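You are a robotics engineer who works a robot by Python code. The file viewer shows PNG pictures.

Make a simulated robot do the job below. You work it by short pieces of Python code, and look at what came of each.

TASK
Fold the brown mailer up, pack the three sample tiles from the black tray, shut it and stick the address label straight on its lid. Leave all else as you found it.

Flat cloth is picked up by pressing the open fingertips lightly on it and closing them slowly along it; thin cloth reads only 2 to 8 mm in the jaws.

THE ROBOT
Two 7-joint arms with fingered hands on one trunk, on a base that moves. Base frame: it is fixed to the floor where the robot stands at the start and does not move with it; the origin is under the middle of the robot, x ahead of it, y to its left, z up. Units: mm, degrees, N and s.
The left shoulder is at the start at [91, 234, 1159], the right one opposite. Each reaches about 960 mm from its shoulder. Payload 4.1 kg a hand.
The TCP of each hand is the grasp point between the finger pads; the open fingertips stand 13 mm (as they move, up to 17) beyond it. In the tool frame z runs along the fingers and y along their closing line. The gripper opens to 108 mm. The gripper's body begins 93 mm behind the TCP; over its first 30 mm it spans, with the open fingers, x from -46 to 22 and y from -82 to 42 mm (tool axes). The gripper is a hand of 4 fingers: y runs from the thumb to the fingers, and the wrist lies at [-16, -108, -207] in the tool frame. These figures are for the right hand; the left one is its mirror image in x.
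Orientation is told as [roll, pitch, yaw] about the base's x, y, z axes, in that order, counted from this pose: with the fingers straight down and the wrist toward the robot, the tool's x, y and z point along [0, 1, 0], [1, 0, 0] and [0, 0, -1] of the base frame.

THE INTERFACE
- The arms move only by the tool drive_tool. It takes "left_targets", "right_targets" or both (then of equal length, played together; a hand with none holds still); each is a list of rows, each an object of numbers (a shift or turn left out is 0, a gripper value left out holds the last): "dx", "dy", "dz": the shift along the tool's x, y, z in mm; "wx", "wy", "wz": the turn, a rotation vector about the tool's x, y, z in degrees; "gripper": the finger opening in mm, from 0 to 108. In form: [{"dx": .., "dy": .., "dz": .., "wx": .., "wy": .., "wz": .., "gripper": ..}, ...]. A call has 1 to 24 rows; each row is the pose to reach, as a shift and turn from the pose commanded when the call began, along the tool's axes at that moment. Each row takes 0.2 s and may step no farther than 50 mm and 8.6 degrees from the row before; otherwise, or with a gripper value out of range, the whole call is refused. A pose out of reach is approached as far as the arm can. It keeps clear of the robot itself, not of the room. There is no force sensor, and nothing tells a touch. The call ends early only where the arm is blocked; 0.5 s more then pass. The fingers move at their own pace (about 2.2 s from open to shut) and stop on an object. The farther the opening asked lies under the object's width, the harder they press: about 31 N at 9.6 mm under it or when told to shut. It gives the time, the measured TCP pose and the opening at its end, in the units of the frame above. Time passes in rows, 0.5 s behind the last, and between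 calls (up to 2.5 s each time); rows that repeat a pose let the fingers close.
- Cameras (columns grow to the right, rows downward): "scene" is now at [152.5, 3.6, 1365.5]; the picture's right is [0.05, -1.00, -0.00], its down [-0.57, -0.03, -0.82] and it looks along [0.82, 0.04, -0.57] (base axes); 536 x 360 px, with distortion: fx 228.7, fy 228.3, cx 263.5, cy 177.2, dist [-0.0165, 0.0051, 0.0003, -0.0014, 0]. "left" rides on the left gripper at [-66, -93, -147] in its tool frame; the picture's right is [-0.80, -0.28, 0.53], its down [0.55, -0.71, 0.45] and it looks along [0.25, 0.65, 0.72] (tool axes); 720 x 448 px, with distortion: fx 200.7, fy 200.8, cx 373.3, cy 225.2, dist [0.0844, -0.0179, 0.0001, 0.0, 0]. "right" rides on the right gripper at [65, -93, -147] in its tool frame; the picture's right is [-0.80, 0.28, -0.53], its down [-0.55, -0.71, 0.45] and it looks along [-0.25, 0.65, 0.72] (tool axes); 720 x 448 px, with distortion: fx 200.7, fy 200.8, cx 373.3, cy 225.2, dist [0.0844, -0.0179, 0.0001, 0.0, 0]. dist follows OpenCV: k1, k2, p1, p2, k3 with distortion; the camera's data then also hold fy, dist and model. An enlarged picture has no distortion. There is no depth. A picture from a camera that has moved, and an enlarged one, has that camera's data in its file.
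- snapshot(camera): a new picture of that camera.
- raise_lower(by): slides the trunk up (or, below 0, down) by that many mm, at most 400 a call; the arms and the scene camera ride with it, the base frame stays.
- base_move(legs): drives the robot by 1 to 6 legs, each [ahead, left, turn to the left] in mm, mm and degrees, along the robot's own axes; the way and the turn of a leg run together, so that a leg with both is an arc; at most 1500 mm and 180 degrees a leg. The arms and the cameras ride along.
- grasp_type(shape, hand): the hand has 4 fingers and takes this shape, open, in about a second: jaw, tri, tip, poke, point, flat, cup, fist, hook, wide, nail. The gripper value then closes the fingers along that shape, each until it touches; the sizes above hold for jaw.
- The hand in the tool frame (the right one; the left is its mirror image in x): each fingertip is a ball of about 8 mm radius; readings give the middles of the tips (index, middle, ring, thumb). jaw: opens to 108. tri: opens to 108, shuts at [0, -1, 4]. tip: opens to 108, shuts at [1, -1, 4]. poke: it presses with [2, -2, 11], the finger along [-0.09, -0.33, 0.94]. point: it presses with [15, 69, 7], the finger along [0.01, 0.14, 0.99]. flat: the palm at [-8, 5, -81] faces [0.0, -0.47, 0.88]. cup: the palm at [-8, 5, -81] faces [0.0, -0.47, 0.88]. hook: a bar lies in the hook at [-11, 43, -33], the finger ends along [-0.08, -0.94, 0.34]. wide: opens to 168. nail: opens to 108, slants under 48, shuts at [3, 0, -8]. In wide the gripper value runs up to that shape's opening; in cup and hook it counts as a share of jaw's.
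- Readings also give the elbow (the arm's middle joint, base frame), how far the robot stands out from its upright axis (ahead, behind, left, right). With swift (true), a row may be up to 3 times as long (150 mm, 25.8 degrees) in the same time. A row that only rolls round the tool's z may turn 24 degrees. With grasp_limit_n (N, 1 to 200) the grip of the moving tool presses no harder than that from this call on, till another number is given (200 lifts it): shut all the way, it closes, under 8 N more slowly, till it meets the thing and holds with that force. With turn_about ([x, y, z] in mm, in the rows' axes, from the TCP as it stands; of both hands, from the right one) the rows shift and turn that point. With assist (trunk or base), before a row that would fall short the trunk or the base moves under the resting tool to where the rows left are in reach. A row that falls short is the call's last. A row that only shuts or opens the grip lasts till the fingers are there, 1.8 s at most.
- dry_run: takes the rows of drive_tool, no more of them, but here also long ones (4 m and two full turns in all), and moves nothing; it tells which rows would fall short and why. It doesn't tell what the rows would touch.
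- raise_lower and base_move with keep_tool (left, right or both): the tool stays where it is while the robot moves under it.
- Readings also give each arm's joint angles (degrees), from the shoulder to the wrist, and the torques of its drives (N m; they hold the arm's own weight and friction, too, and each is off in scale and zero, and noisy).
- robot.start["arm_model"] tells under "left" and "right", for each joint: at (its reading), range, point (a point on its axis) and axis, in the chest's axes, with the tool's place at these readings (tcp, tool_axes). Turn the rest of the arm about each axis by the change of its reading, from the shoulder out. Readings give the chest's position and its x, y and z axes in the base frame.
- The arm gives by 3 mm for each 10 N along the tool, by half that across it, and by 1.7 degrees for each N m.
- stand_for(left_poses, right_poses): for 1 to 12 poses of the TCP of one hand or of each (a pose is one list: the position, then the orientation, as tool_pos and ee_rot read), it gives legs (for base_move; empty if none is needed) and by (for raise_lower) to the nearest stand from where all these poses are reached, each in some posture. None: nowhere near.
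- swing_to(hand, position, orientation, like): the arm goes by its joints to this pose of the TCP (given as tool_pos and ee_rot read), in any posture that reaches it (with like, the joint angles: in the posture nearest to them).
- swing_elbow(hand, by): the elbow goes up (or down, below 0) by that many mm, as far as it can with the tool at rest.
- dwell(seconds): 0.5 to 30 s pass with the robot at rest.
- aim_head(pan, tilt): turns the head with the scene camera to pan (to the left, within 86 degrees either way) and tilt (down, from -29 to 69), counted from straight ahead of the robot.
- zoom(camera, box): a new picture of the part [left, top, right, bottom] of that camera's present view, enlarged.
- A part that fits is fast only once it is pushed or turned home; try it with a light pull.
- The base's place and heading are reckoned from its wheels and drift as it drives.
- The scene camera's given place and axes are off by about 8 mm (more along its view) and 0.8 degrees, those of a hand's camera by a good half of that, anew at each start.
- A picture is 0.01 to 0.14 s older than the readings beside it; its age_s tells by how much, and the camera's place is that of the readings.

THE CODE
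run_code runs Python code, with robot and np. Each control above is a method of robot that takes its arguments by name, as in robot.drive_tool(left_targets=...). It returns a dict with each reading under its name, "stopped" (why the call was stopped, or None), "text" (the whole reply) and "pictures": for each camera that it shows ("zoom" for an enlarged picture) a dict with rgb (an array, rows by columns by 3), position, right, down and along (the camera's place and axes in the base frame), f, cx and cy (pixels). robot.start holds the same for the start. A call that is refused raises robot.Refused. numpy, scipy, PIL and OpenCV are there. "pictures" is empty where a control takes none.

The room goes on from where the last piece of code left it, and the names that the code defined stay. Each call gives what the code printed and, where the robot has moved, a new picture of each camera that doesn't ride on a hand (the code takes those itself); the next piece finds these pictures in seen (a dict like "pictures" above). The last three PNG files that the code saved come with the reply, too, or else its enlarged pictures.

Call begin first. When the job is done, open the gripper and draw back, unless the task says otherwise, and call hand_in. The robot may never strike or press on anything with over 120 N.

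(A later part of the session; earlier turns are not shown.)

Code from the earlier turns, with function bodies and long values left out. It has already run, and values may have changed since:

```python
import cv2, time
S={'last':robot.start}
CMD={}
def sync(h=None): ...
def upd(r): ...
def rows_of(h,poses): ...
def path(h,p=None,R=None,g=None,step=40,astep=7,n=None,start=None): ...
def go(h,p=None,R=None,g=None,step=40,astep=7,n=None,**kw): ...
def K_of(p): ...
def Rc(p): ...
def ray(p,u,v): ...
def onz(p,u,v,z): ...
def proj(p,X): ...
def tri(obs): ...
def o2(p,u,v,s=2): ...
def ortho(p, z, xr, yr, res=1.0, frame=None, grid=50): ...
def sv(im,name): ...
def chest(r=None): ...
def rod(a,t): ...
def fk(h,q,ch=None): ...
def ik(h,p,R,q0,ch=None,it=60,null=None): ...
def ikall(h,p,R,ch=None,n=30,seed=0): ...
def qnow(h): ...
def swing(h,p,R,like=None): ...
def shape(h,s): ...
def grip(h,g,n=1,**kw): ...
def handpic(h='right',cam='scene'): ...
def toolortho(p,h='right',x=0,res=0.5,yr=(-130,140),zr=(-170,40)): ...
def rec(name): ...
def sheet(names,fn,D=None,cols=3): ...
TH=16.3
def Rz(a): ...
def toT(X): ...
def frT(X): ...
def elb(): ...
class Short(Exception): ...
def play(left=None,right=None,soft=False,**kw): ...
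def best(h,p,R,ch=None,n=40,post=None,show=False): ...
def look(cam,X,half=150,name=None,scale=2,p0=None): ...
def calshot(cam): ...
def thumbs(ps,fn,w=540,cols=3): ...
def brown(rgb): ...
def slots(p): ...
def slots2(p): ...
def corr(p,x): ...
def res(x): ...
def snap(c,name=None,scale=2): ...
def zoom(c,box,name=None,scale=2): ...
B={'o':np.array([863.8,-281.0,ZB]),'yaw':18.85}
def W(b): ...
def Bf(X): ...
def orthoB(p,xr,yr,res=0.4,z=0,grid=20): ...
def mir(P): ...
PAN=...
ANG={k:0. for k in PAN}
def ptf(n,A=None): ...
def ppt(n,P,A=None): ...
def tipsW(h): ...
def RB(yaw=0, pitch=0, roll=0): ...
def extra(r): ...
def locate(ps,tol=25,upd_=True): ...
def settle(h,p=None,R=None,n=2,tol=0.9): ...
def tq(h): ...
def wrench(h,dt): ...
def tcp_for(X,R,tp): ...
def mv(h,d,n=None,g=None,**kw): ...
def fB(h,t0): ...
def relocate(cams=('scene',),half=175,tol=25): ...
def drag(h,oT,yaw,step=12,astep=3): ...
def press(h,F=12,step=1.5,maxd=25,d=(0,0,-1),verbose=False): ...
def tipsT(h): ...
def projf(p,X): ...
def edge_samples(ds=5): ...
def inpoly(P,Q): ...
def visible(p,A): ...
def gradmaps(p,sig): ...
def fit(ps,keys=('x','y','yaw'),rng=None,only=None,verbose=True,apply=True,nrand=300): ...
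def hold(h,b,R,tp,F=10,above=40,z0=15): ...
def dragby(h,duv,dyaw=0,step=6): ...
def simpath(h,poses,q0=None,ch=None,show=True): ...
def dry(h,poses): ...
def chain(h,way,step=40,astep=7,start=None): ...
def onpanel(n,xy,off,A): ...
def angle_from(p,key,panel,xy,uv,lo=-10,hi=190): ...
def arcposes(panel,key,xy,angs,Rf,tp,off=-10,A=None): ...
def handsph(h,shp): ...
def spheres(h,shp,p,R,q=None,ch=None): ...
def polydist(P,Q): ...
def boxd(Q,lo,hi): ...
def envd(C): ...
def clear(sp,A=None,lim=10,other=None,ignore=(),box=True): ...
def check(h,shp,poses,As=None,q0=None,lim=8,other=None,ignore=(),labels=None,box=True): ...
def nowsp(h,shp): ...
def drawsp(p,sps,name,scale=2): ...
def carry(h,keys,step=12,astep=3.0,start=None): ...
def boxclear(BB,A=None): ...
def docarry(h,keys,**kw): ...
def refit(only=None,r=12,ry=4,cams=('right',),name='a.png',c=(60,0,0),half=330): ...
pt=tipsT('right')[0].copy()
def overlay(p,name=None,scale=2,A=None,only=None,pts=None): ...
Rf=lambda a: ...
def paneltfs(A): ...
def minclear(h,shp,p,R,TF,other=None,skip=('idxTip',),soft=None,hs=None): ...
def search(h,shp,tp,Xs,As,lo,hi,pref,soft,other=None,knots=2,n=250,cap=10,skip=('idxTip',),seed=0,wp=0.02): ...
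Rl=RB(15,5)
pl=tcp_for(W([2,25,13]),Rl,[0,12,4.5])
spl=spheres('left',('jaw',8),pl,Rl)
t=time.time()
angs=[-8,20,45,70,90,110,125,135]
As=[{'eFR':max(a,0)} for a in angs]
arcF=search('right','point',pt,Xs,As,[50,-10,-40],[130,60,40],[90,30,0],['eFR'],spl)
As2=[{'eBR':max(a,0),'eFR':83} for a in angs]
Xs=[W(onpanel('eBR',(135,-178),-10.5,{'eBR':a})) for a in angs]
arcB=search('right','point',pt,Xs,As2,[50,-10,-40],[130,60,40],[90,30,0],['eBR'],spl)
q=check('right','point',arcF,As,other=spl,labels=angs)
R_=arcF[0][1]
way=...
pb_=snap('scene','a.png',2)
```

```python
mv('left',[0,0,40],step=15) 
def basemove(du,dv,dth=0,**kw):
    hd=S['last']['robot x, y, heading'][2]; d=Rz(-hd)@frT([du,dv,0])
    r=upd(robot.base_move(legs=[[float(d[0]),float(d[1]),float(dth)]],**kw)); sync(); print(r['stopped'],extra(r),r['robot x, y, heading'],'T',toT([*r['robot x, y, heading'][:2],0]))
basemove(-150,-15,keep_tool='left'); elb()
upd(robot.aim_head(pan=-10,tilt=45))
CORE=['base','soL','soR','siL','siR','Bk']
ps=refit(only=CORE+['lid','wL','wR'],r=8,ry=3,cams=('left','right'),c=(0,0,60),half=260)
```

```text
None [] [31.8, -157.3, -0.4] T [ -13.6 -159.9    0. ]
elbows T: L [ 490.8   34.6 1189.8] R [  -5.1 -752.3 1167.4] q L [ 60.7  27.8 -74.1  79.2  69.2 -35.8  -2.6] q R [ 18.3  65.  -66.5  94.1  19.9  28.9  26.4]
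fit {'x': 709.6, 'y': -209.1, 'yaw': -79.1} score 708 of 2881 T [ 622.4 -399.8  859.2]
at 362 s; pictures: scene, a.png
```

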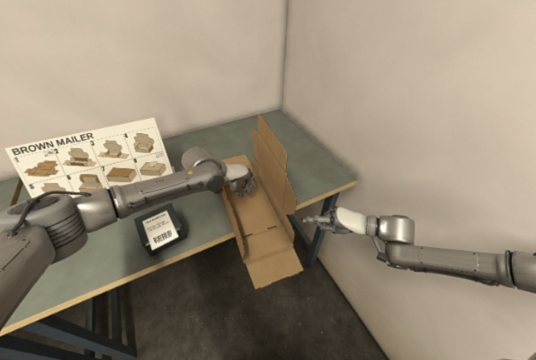

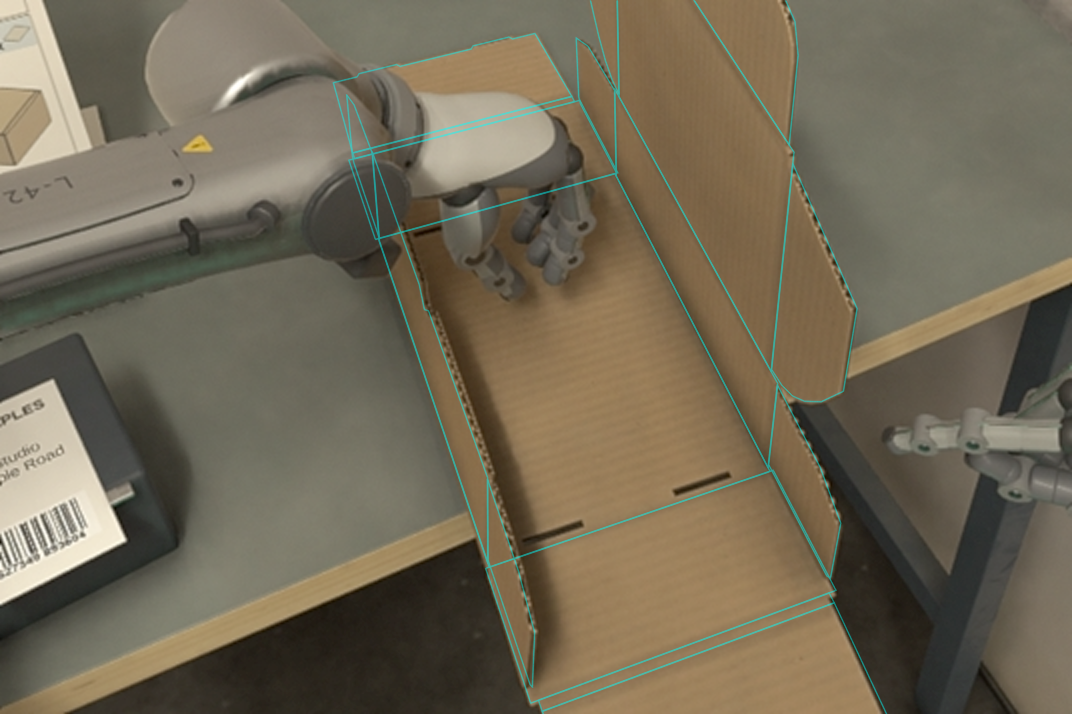

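```python
Rl=RB(15,2); hold('left',[6,20],Rl,[0,12,4.5],F=13,above=45)
def earposes(ear,angs,Rf,xy=None,off=-10.5,tp=None):
    sx=1 if ear[1]=='B' else -1; sy=1 if ear[2]=='L' else -1; xy=xy or (135,178)
    return arcposes(ear,ear,(sx*xy[0],sy*xy[1]),angs,Rf,pt if tp is None else tp,off)
angs=[-12,0,15,30,45,60,75,90,105,120,133]
RfF=lambda a: RB(90,30,0); arcF=earposes('eFR',angs,RfF); R_=arcF[0][1]
way=[(tcp_for(W([135,-240,70]),RB(100,30),pt),RB(100,30)),(tcp_for(W([-108,-235,62]),R_,pt),R_),arcF[0]]
P=chain('right',way); simpath('right',P+arcF); dry('right',way+arcF)
play(right=chain('right',way[:2])); settle('right'); elb(); play(right=chain('right',way[2:],step=20))
play(right=chain('right',arcF[1:],step=8)); print(Bf(tipsW('right'))[0])
p=look('scene',W([0,-110,40]),130); overlay(p,'a.png',2,A={'eFR':133})
play(right=chain('right',arcF[-2:3:-1],step=15))
p=look('scene',W([0,-110,40]),130); overlay(p,'b.png',2,A={'eFR':83})
```

```text
press left [-6.7 16.5 18.4] cmd [-5.7 16.9 12.1] f [  6.7   5.2 -15. ] tips z [15.1 15.2 18.7 14.2]
right max err 0.1 min margin 4.0 elbow v min -746.0 wrist v min -696.0 q end [-16.7 -12.8 -24.3 109.1 -21.1 -31.7   4. ]
every row is in reach
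elbows T: L [ 482.7   17.6 1174.5] R [-164.7 -413.4  983.2] q L [ 59.9  24.5 -75.6  74.8  68.1 -36.7  -2.2] q R [-23.6  12.2 -53.9 115.5 -62.8 -42.2  59.9]
[-27.4 -92.9  50.9]
at 381 s; pictures: scene, a.png, b.png
```

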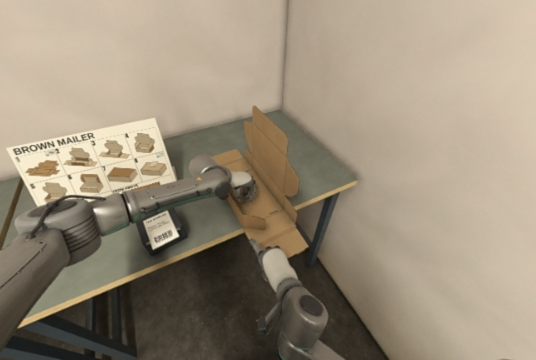

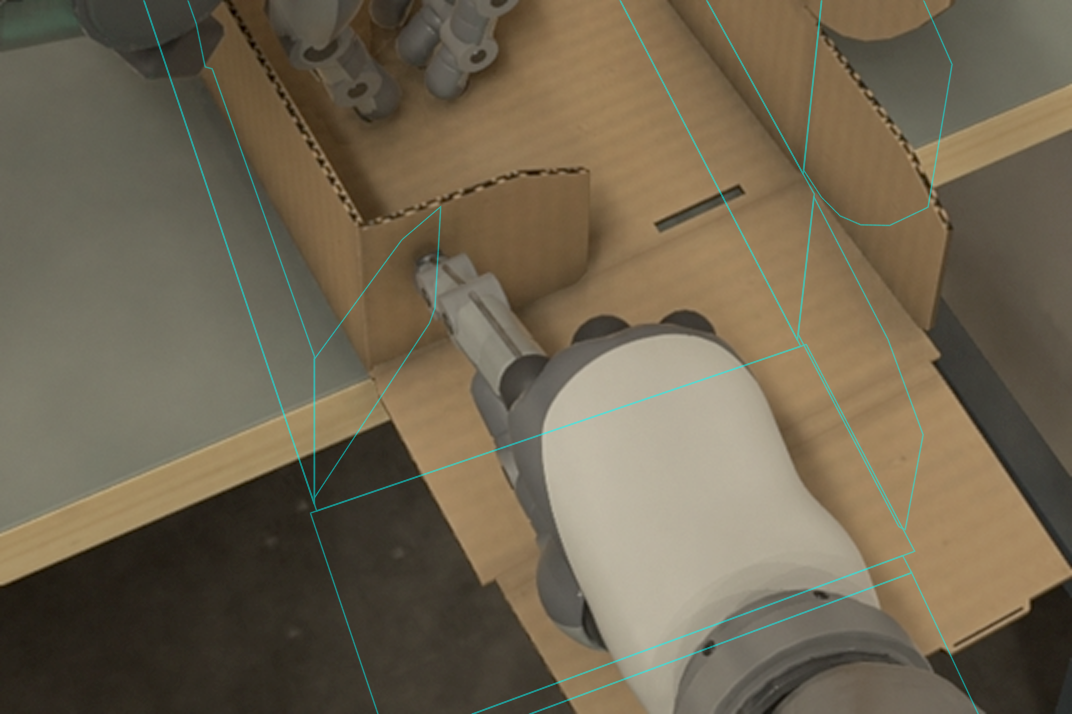

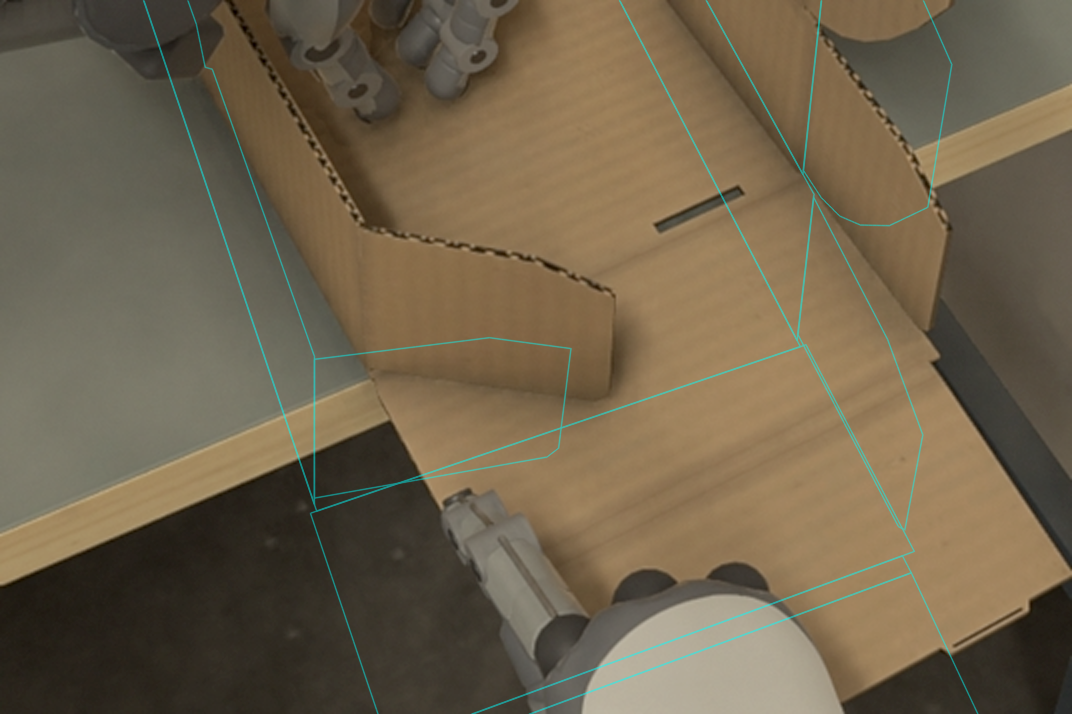

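```python
B['o']=W([10,45,0]); B['yaw']+=5; ANG['eFR']=62
ps=refit(only=CORE+['lid','wL','wR'],r=20,ry=6,cams=('left','right'),c=(0,0,60),half=260)
fit(ps,('F','eFR'),{'F':5,'eFR':15},only=['F','eFR','eFL'])
print(Bf(tipsW('left')),clear(nowsp('left',('jaw',8))),fB('left',S['t0left']))
overlay(look('right',W([-30,-140,20]),70),'b.png',1.7); overlay(snap('left'),'c.png',1.7)
```

```text
fit {'x': 761.5, 'y': -211.0, 'yaw': -71.6} score 572 of 2781 T [ 671.6 -416.2  859.2]
fit {'F': 91.8, 'eFR': 53.8} score 289 of 747 T [ 671.6 -416.2  859.2]
[[ -9.1 -38.2  14.5]
 [-11.8 -19.8  14.6]
 [-13.6  -1.5  18.2]
 [-33.9 -33.6  12.9]] table:idxTip=7 table:thTip=7 table:midTip=7 base:idxTip=5 base:thTip=6 base:midTip=6 F:th=0 [  1.4  -0.1 -11.7]
at 381 s; pictures: a.png, b.png, c.png
```

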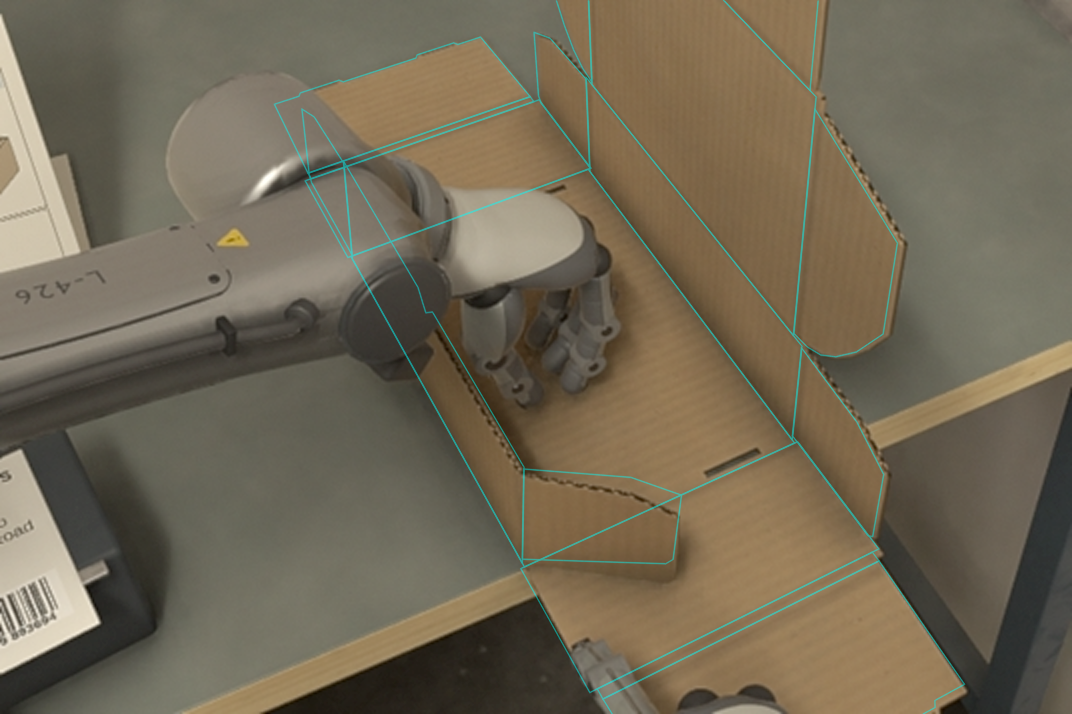

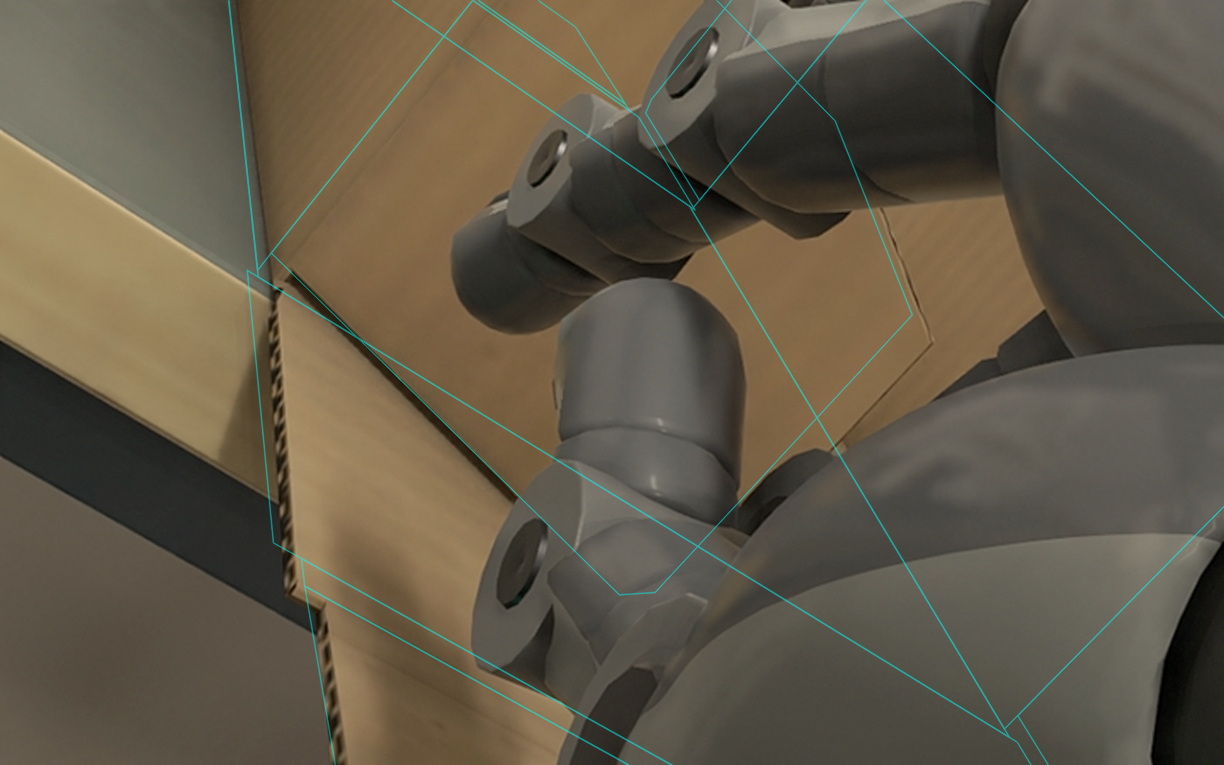

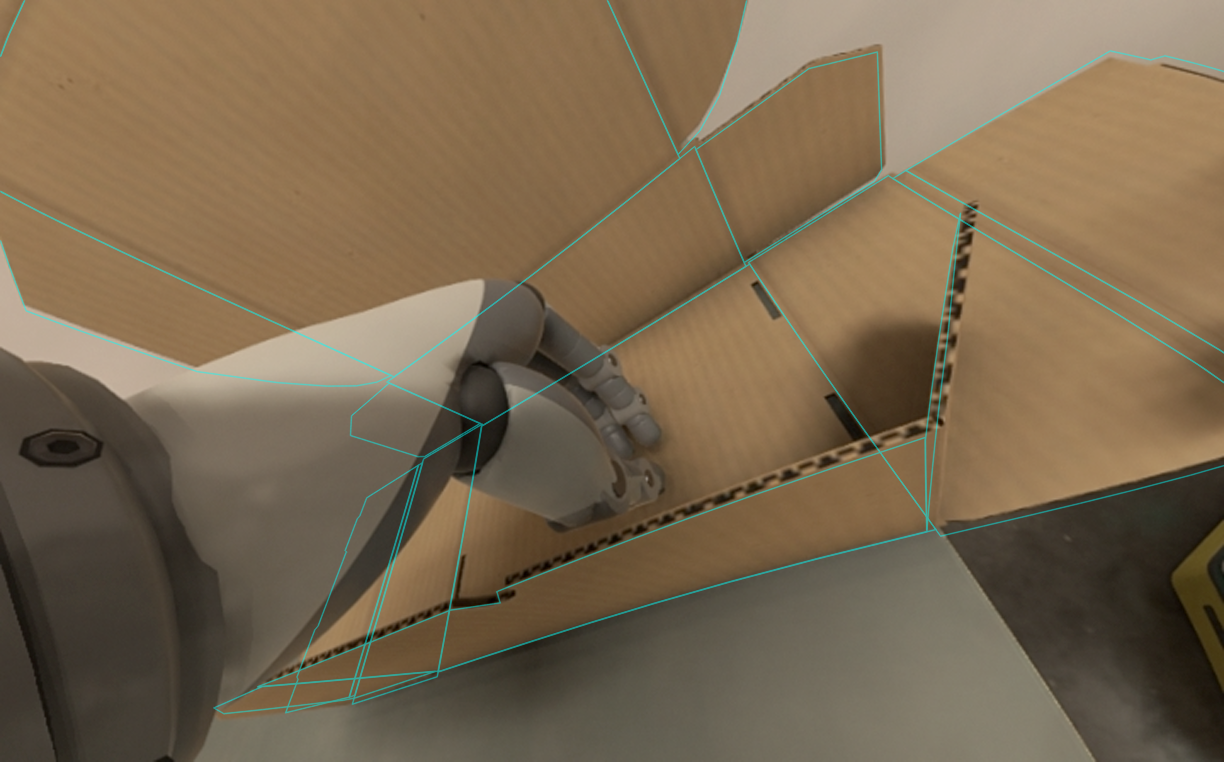

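```python
ANG['F']=94; ANG['eFR']=50
mv('left',[0,0,10],step=5); mv('left',[15,0,15]); Rl=RB(5,0); hold('left',[25,55],Rl,[0,12,4.5],F=15,above=30); spl=nowsp('left',('jaw',8)); print(clear(spl))
ps=refit(only=CORE+['lid','wL','wR'],r=8,ry=3,cams=('left','right'),c=(0,0,60),half=260,name=None)
angs=[104,95,80,65,50,40]
As=[{'F':min(a,94)} for a in angs]; Xs=[W(onpanel('F',(-143,-70),9.5,{'F':a})) for a in angs]
arc=search('right','point',pt,Xs,As,[60,-25,-30],[140,40,30],[100,5,0],['F'],spl,n=150)
check('right','point',arc,As,other=spl,labels=angs)
```

```text
STOPPED None ['left hand out of reach, approached as far as the arm can: row 1 (row 1: the arm is stretched; short by 11.0 mm and 0.0 degrees)'] chunk 0
left wanted [ 816.8 -206.3  884.7] is [ 816.7 -208.2  894.9]
Traceback (most recent call last):
  File "code38", line 4, in hold
    settle(h,tcp_for(W([b[0],b[1],z0+6]),R,tp),R); mv(h,[0,0,-3])
    ~~~~~~^^^^^^^^^^^^^^^^^^^^^^^^^^^^^^^^^^^^^^^
  File "code25", line 8, in settle
    go(h,p,R)
    ~~^^^^^^^
  File "code2", line 56, in go
    return play(**{h:path(h,p,R,g,step,astep,n)},**kw)
  File "code16", line 18, in play
    if not soft: raise Short()
                 ^^^^^^^^^^^^^
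Short
at 384 s; pictures: scene
```

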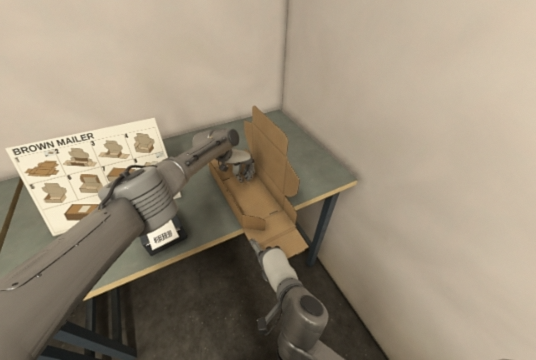

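```python
print(clear(nowsp('left',('jaw',8)),lim=25)); elb()
mv('left',[0,-15,15]); basemove(60,0,keep_tool='both'); upd(robot.raise_lower(by=-40,keep_tool='both')); sync(); elb()
ps=refit(only=CORE+['lid','wL','wR'],r=8,ry=3,cams=('left','right'),c=(0,0,60),half=260,name=None)
Rl=RB(8,0); hold('left',[25,45],Rl,[0,12,4.5],F=15,above=30); spl=nowsp('left',('jaw',8)); print(clear(spl,lim=15)); elb()
angs=[104,95,80,65,50,40]
As=[{'F':min(a,94)} for a in angs]; Xs=[W(onpanel('F',(-143,-70),9.5,{'F':a})) for a in angs]
arc=search('right','point',pt,Xs,As,[60,-25,-30],[140,40,30],[100,5,0],['F'],spl,n=150)
check('right','point',arc,As,other=spl,labels=angs)
```

```text
table:idxTip=24 table:midTip=25 base:idxTip=23 base:midTip=24 base:thTip=24 Bk:mid=19 lid:mid=21
elbows T: L [ 457.6 -131.1 1215.6] R [-105.6 -474.2  970.7] q L [ 70.2   4.6 -59.3  27.8  90.  -48.  -44.3] q R [-12.7  18.  -48.9 113.1 -50.7 -43.   60.9]
None [] [90.3, -138.7, 0.0] T [  47.7 -158.5    0. ]
elbows T: L [ 547.4   -9.4 1156.2] R [-101.5 -483.2  952.8] q L [ 63.5  21.8 -66.4  75.   69.4 -49.3  -5.4] q R [-19.9  22.1 -51.4 124.6 -52.4 -46.2  57.7]
fit {'x': 761.6, 'y': -211.9, 'yaw': -71.7} score 603 of 2804 T [ 671.5 -417.1  859.2]
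press left [12.7 43.5 16.2] cmd [13.1 43.3  8.5] f [  5.3   4.9 -18.9] tips z [12.5 12.6 16.1 13.2]
table:idxTip=5 table:midTip=5 table:thTip=6 base:idxTip=4 base:midTip=4 base:thTip=5
elbows T: L [ 538.9  -29.3 1142.1] R [ -99.9 -480.5  955.2] q L [ 62.   17.8 -66.7  66.9  68.8 -46.2  -7.1] q R [-19.8  22.  -51.3 124.4 -52.3 -46.2  57.7]
knots [[107.0, 2.0, 6.0], [121.0, -9.0, -23.0]] clear [12.  9. 10. 12.  9. 11.]
104 j4:22 
95 j4:21 F:idx=2 F:idxTip=3
80 j4:21 F:idxTip=1 F:idx=3
65 j4:21 F:idxTip=1 F:idx=5 other:ring=20 other:palm=22
50 j4:22 F:idxTip=1 F:idx=7 other:ring=17 other:palm=18
40 j4:24 F:idxTip=1 F:idx=8
at 395 s; pictures: scene, 666_zoom.png
```

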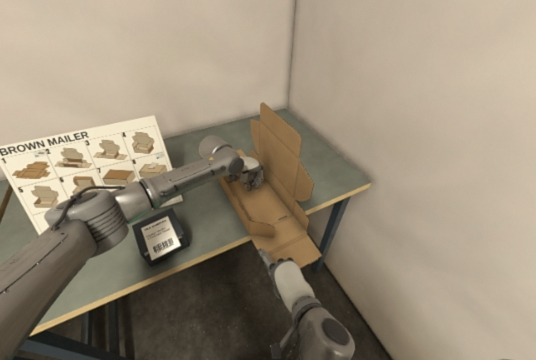

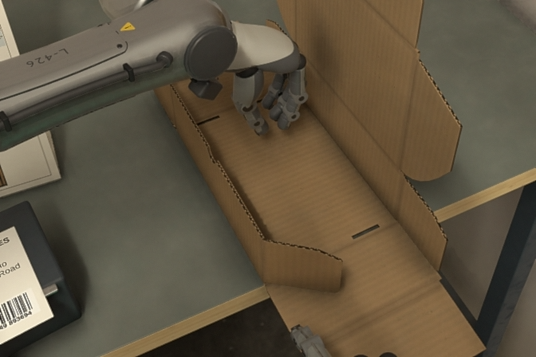

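```python
def edge_angle(p,key,panel,segs,lo,hi,A=None):
    g=np.log(p['rgb'].astype('f').mean(2)+5); hp=g-cv2.GaussianBlur(g,(0,0),4); e=cv2.GaussianBlur(np.abs(hp),(0,0),1.0)
    P=np.vstack([np.linspace(a,b,40) for a,b in segs]); P=np.c_[P,np.full(len(P),-1.)]; a=np.arange(lo,hi,.25); s=[]
    for k in a:
        uv,z=projf(p,W(ppt(panel,P,{**(A or {}),key:k}))); u=uv.astype('f'); s.append(cv2.remap(e,u[None,:,0],u[None,:,1],cv2.INTER_LINEAR).mean())
    s=np.array(s); return float(a[s.argmax()]),round(float(s.max()/np.median(s)),1)
FSEG=[((-160,-120),(-160,-15)),((-160,15),(-160,120))]
def measF():
    ps=[look('scene',W([0,-20,50]),170),snap('left')]
    fit(ps+[snap('right')],('x','y','yaw'),{'x':5,'y':5,'yaw':2},only=CORE,nrand=80)
    print('F',[edge_angle(p,'F','F',FSEG,72,105) for p in ps]); return ps
measF()
up=(arc[0][0]+Rz(B['yaw'])@[0,-5,60],arc[0][1])
way=[(CMD['right'][0]+[0,0,70],CMD['right'][1]),(up[0]+Rz(B['yaw'])@[0,-70,0],up[1]),up,arc[0]]
check('right','point',way,other=spl,lim=10)
play(right=chain('right',way[:3])); settle('right'); play(right=chain('right',way[3:],step=15))
play(right=chain('right',arc[1:4],step=7,astep=4)); print(Bf(tipsW('right'))[0]); p=look('scene',W([0,-20,50]),170); print(edge_angle(p,'F','F',FSEG,50,85))
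play(right=chain('right',arc[2::-1],step=10)); ps=measF(); overlay(ps[0],'a.png',2)
```

```text
fit {'x': 758.9, 'y': -212.2, 'yaw': -71.6} score 426 of 1829 T [ 668.8 -416.7  859.2]
F [(92.75, 5.7), (97.75, 18.6)]
0 j4:8 
1 j4:5 
2 j4:16 
3 j4:22 wR:wrist=9
[-95.8 -70.9  59.2]
(68.75, 6.0)
fit {'x': 760.3, 'y': -211.7, 'yaw': -71.3} score 363 of 2123 T [ 670.3 -416.5  859.2]
F [(84.5, 5.2), (97.75, 29.6)]
at 406 s; pictures: scene, a.png
```

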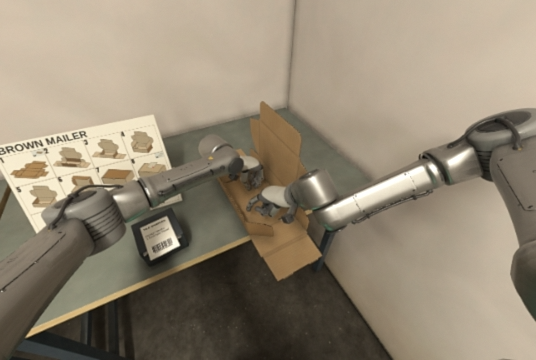

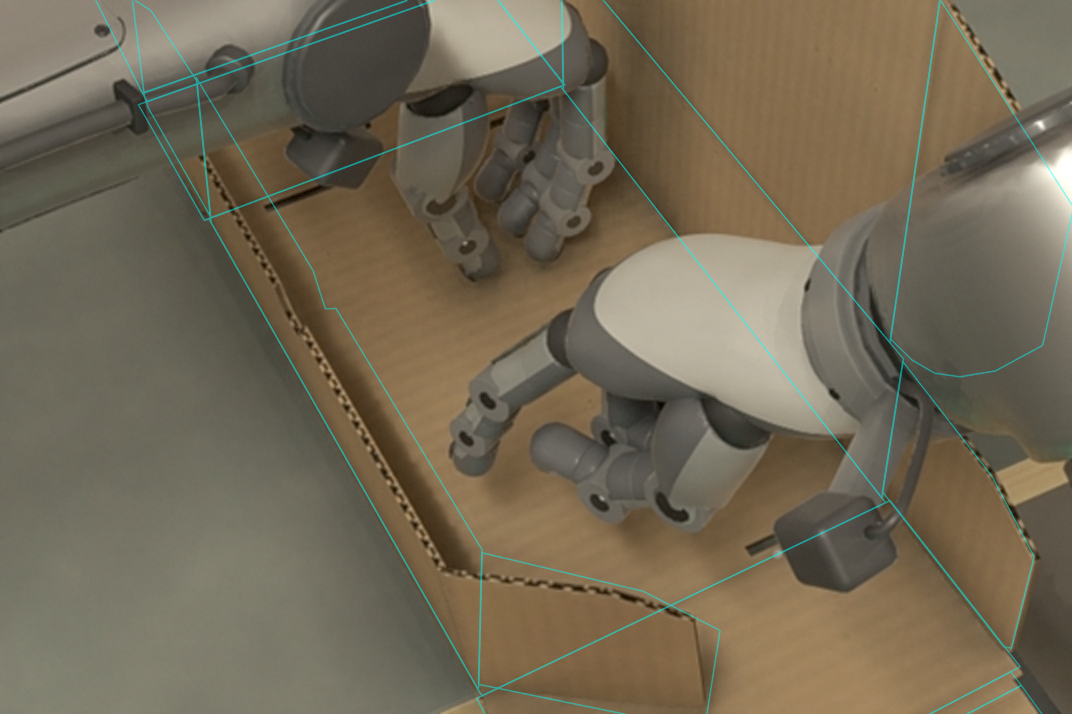

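```python
ANG['F']=85
angs=[30,45,60,75,90,105]
RfF=lambda a: RB(92,25,0); arcF=earposes('eFR',angs,RfF,xy=(133,178)); R_=arcF[0][1]
way=[up,(up[0]+Rz(B['yaw'])@[0,-70,0],up[1]),(arcF[0][0]+Rz(B['yaw'])@[-8,-10,60],R_),arcF[0]]
check('right','point',way+arcF[1:],[{}]*4+[{'eFR':max(a,50)} for a in angs[1:]],other=spl,lim=6)
play(right=chain('right',way[:3])); settle('right'); play(right=chain('right',way[3:],step=20)); play(right=chain('right',arcF[1:],step=7)); print(Bf(tipsW('right'))[0])
p=look('scene',W([0,-110,40]),130); overlay(p,'a.png',2,A={'eFR':105})
```

```text
0 j4:16 
1 j4:6 
2 j4:5 
3 j4:16 
4 j4:16 eFR:idxTip=5
5 j4:17 eFR:idxTip=0
6 j4:18 eFR:idxTip=-0
7 j4:20 eFR:idxTip=-0
8 j4:21 eFR:idxTip=0
[ -28.5 -123.1   53.4]
at 414 s; pictures: scene, a.png
```

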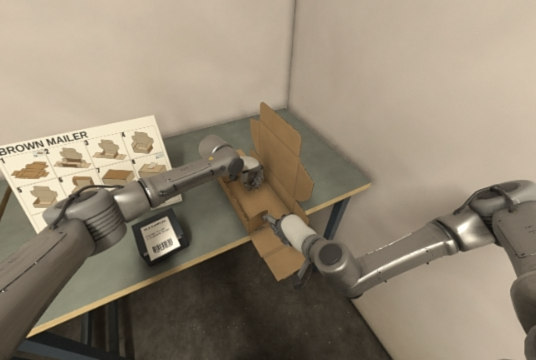

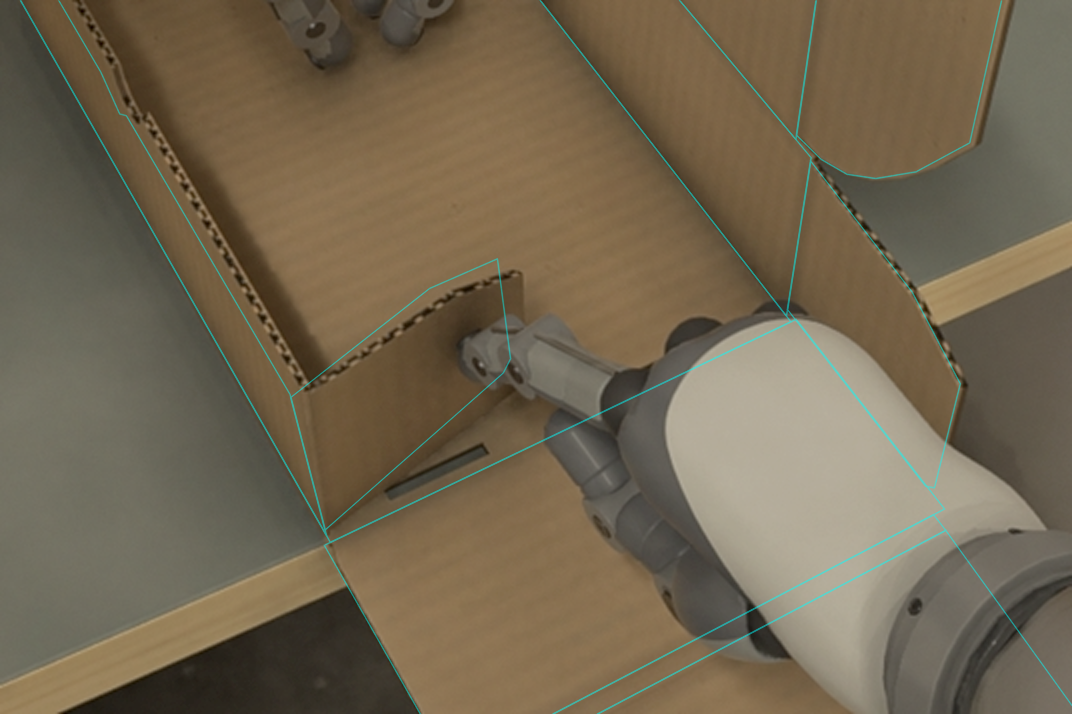

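```python
a2=earposes('eFR',[120,137],RfF,xy=(133,178)); play(right=chain('right',a2,step=7)); print(Bf(tipsW('right'))[0])
def earseg(e):
    sx=1 if e[1]=='B' else -1; sy=1 if e[2]=='L' else -1
    return [((158.5*sx,126*sy),(155*sx,175*sy)),((155*sx,175*sy),(142.5*sx,200*sy))]
p=look('scene',W([0,-110,40]),130); print(edge_angle(p,'F','F',FSEG,75,100)); ANG['F']=edge_angle(p,'F','F',FSEG,75,100)[0]; print(edge_angle(p,'eFR','eFR',earseg('eFR'),110,150))
play(right=chain('right',a2[:1]+arcF[:1:-1],step=15))
p=look('scene',W([0,-110,40]),130); ANG['F']=edge_angle(p,'F','F',FSEG,75,100)[0]; r_=edge_angle(p,'eFR','eFR',earseg('eFR'),60,110); ANG['eFR']=r_[0]; print(ANG['F'],r_); overlay(p,'a.png',2)
```

```text
[-39.6 -94.4  52.6]
(88.0, 7.2)
(135.75, 5.5)
86.75 (89.5, 12.0)
at 417 s; pictures: scene, a.png
```

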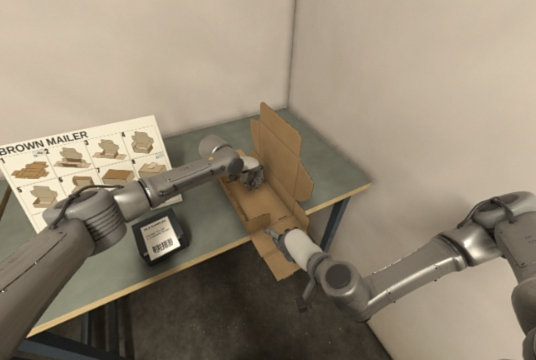

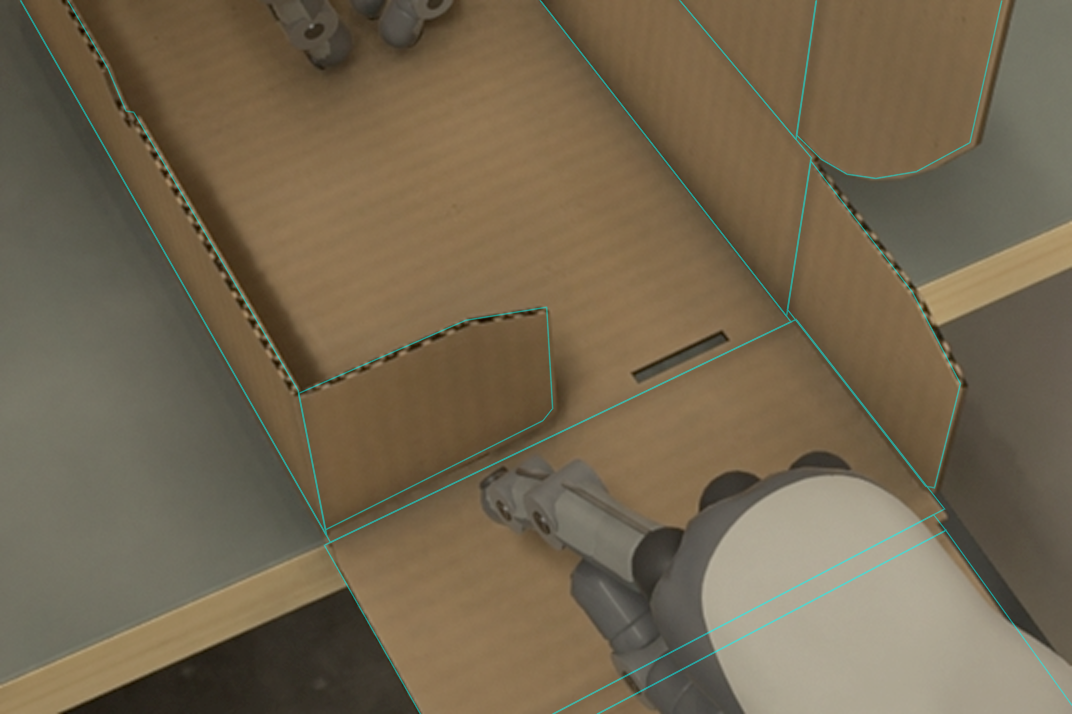

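```python
ANG['F']=87
angs=[-12,0,15,30,45,60,75,90,102,118,133]
RfB=lambda a: RB(np.interp(a,[0,133],[88,80]),32,np.interp(a,[0,133],[10,0]))
arcB=[(tcp_for(W(onpanel('eBR',(np.interp(a,[0,60,100,133],[122,122,128,133]),-178),-10.5,{'eBR':a})),RfB(a),pt),RfB(a)) for a in angs]; R_=arcB[0][1]
way=[(tcp_for(W([-35,-235,60]),RB(92,25),pt),RB(92,25)),(tcp_for(W([108,-235,50]),R_,pt),R_),arcB[0]]
check('right','point',way+arcB[1:],[{}]*3+[{'eBR':a} for a in angs[1:]],other=spl,lim=6)
play(right=chain('right',way[:2])); settle('right'); play(right=chain('right',way[2:],step=20)); play(right=chain('right',arcB[1:9],step=7)); print(Bf(tipsW('right'))[0]); elb()
p=look('scene',W([0,-110,40]),130); overlay(p,'a.png',2,A={'eBR':102})
```

```text
0 j4:11 
1 j7:22 
2 j7:24 
3 j7:26 eBR:idx=0 eBR:idxTip=0
4 j4:30 eBR:idxTip=0 eBR:idx=3
5 j4:29 eBR:idxTip=0 eBR:idx=5
6 j4:28 eBR:idxTip=0
7 j4:27 eBR:idxTip=0
8 j4:27 eBR:idxTip=-0
9 j4:27 eBR:idxTip=-0
10 j4:28 eBR:idxTip=-0
11 j4:29 eBR:idxTip=-0
12 j4:29 eBR:idxTip=-0
[  26.8 -127.1   45.6]
elbows T: L [ 539.8  -28.8 1140.7] R [ 171.3 -733.3 1130.6] q L [ 62.4  18.3 -67.3  67.7  68.8 -46.   -6.3] q R [  40.2   56.2 -101.8  117.1  -44.2  -70.1  120.5]
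at 427 s; pictures: scene, a.png
```

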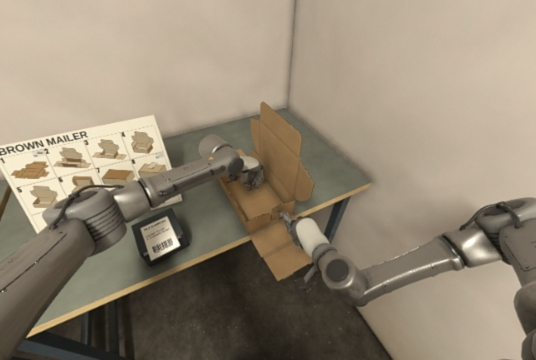

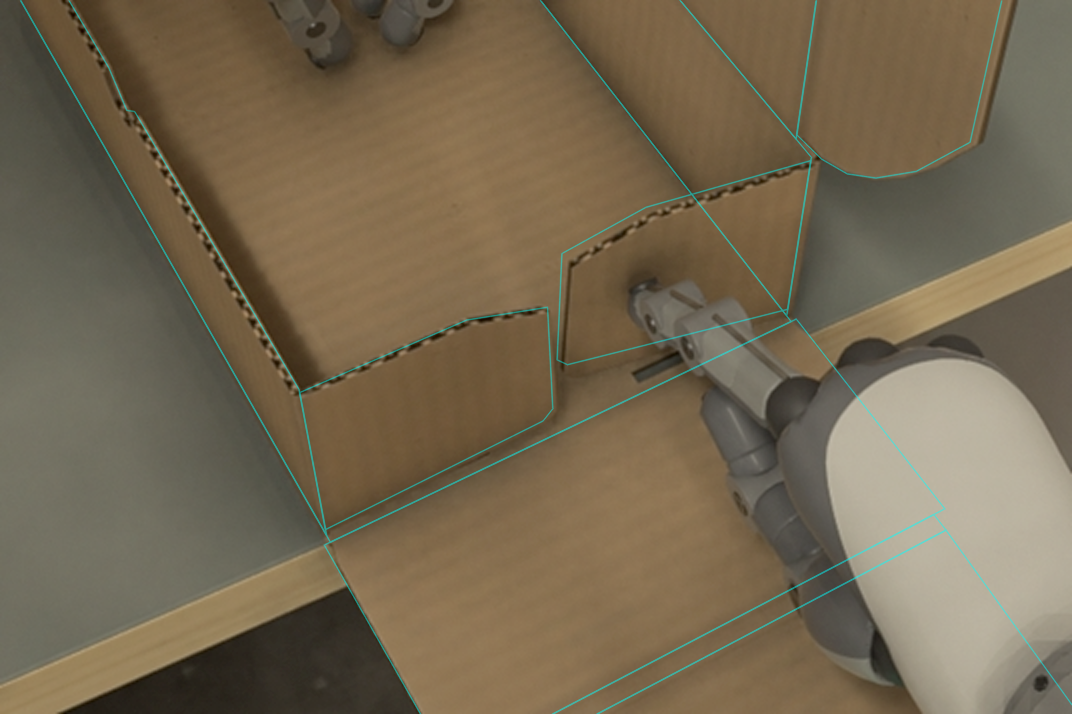

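```python
play(right=chain('right',arcB[9:],step=7))
p=look('scene',W([0,-110,40]),130); print(edge_angle(p,'eBR','eBR',earseg('eBR'),110,150))
play(right=chain('right',arcB[-2:4:-1],step=15))
ps=[look('scene',W([60,0,100]),330),snap('left'),snap('right')]; fit(ps,('Bk','lid'),{'Bk':4,'lid':3},only=['Bk','eBL','lid','wL','wR','tuck'])
p=look('scene',W([0,-110,40]),130); r_=edge_angle(p,'eBR','eBR',earseg('eBR'),60,110); ANG['eBR']=r_[0]; print(r_); overlay(p,'a.png',2); overlay(ps[2],'b.png',1.7)
```

```text
(131.0, 3.7)
fit {'Bk': 85.7, 'lid': -2.8} score 364 of 1836 T [ 670.3 -416.5  859.2]
(82.0, 9.8)
at 430 s; pictures: scene, a.png, b.png
```

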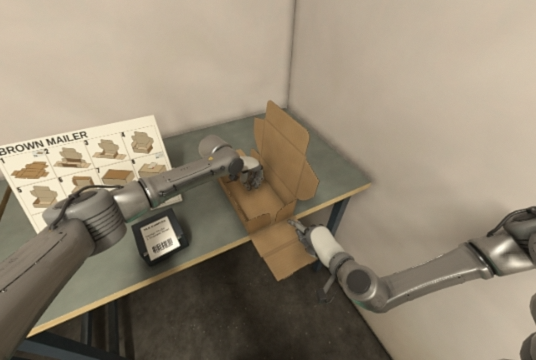

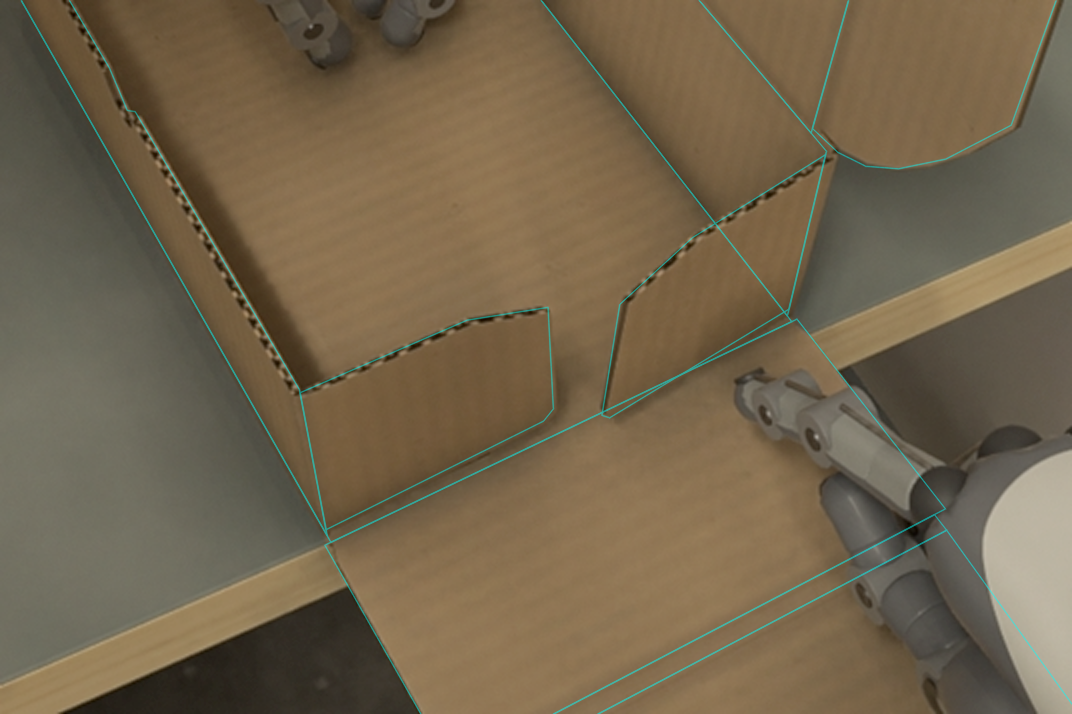

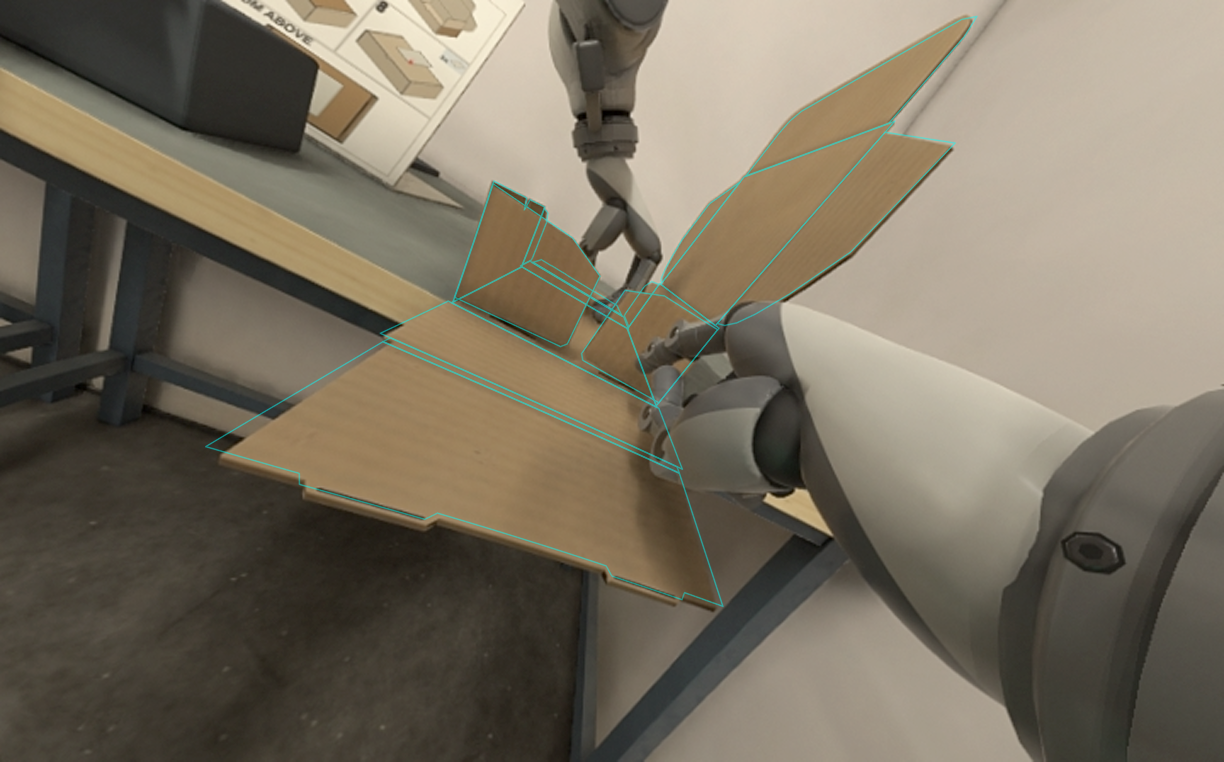

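```python
def sidearc(s,angs,Rf,r=56,x=0,off=-11):
    sy=1 if s=='L' else -1
    return arcposes('so'+s,'so'+s,(x,sy*(126+r)),angs,Rf,pt,off)
angs=list(range(0,91,10))
RfS=lambda a: RB(95,np.interp(a,[0,20,90],[73,70,45]))
arcS=sidearc('R',angs,RfS); R_=RfS(0)
way=[(tcp_for(W([20,-260,55]),RB(95,45),pt),RB(95,45)),(tcp_for(W([20,-325,35]),R_,pt),R_),(tcp_for(W([10,-325,-28]),R_,pt),R_),(tcp_for(W([0,-182,-28]),R_,pt),R_)]
check('right','point',way+arcS,[{}]*4+[{'soR':a} for a in angs],other=spl,lim=6); dry('right',way+arcS)
```

```text
0 j4:31 
1 j7:20 
2 j7:14 
3 j7:9 
4 j7:12 soR:idx=1 soR:idxTip=1 rimR:idx=2 siR:idx=3
5 j7:14 soR:idxTip=1 soR:idx=3 rimR:idx=5
6 j7:16 soR:idxTip=1 soR:idx=5
7 j7:20 soR:idxTip=1
8 j7:23 soR:idxTip=1
9 j7:26 soR:idxTip=1
10 j7:29 soR:idxTip=0
11 j7:33 soR:idxTip=0
12 j7:36 eBR:idxTip=5 soR:idxTip=0
13 j4:38 eFR:idxTip=4 eBR:idxTip=0 soR:idxTip=0
every row is in reach
at 430 s; pictures: scene
```

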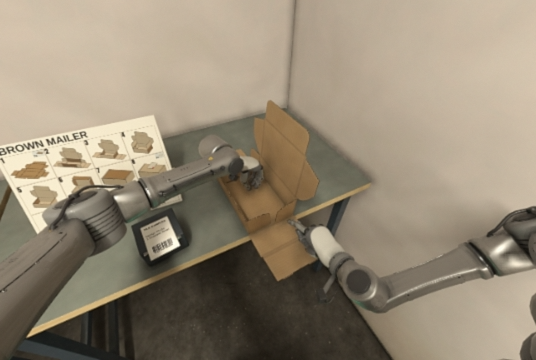

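```python
play(right=chain('right',way[:2],step=30)); settle('right'); play(right=chain('right',way[2:],step=25)); settle('right'); print(Bf(tipsW('right'))[0]); elb()
play(right=chain('right',arcS[:7],step=7,astep=4))
p=look('scene',W([0,-120,60]),160); overlay(p,'a.png',2,A={'soR':60})
play(right=chain('right',arcS[7:],step=7,astep=4)); print(Bf(tipsW('right'))[0]); elb()
ANG['soR']=89
p=look('scene',W([0,-120,60]),160); overlay(p,'b.png',2); overlay(snap('left'),'c.png',1.7)
```

```text
[  -1.6 -182.6  -33.4]
elbows T: L [ 536.7  -28.8 1142.5] R [ 151.9 -636.  1002.3] q L [ 62.4  18.3 -67.3  67.7  68.8 -46.   -6.3] q R [ 25.8  35.8 -98.8  61.3 -98.1 -88.1 161.9]
[   0.1 -141.1   54.5]
elbows T: L [ 537.5  -29.7 1143.8] R [ 152.3 -734.  1124.7] q L [ 62.4  18.3 -67.3  67.6  68.8 -45.9  -6.4] q R [  36.9   56.9 -100.2  106.3  -70.3  -61.5  133.3]
at 442 s; pictures: scene, a.png, b.png, c.png
```

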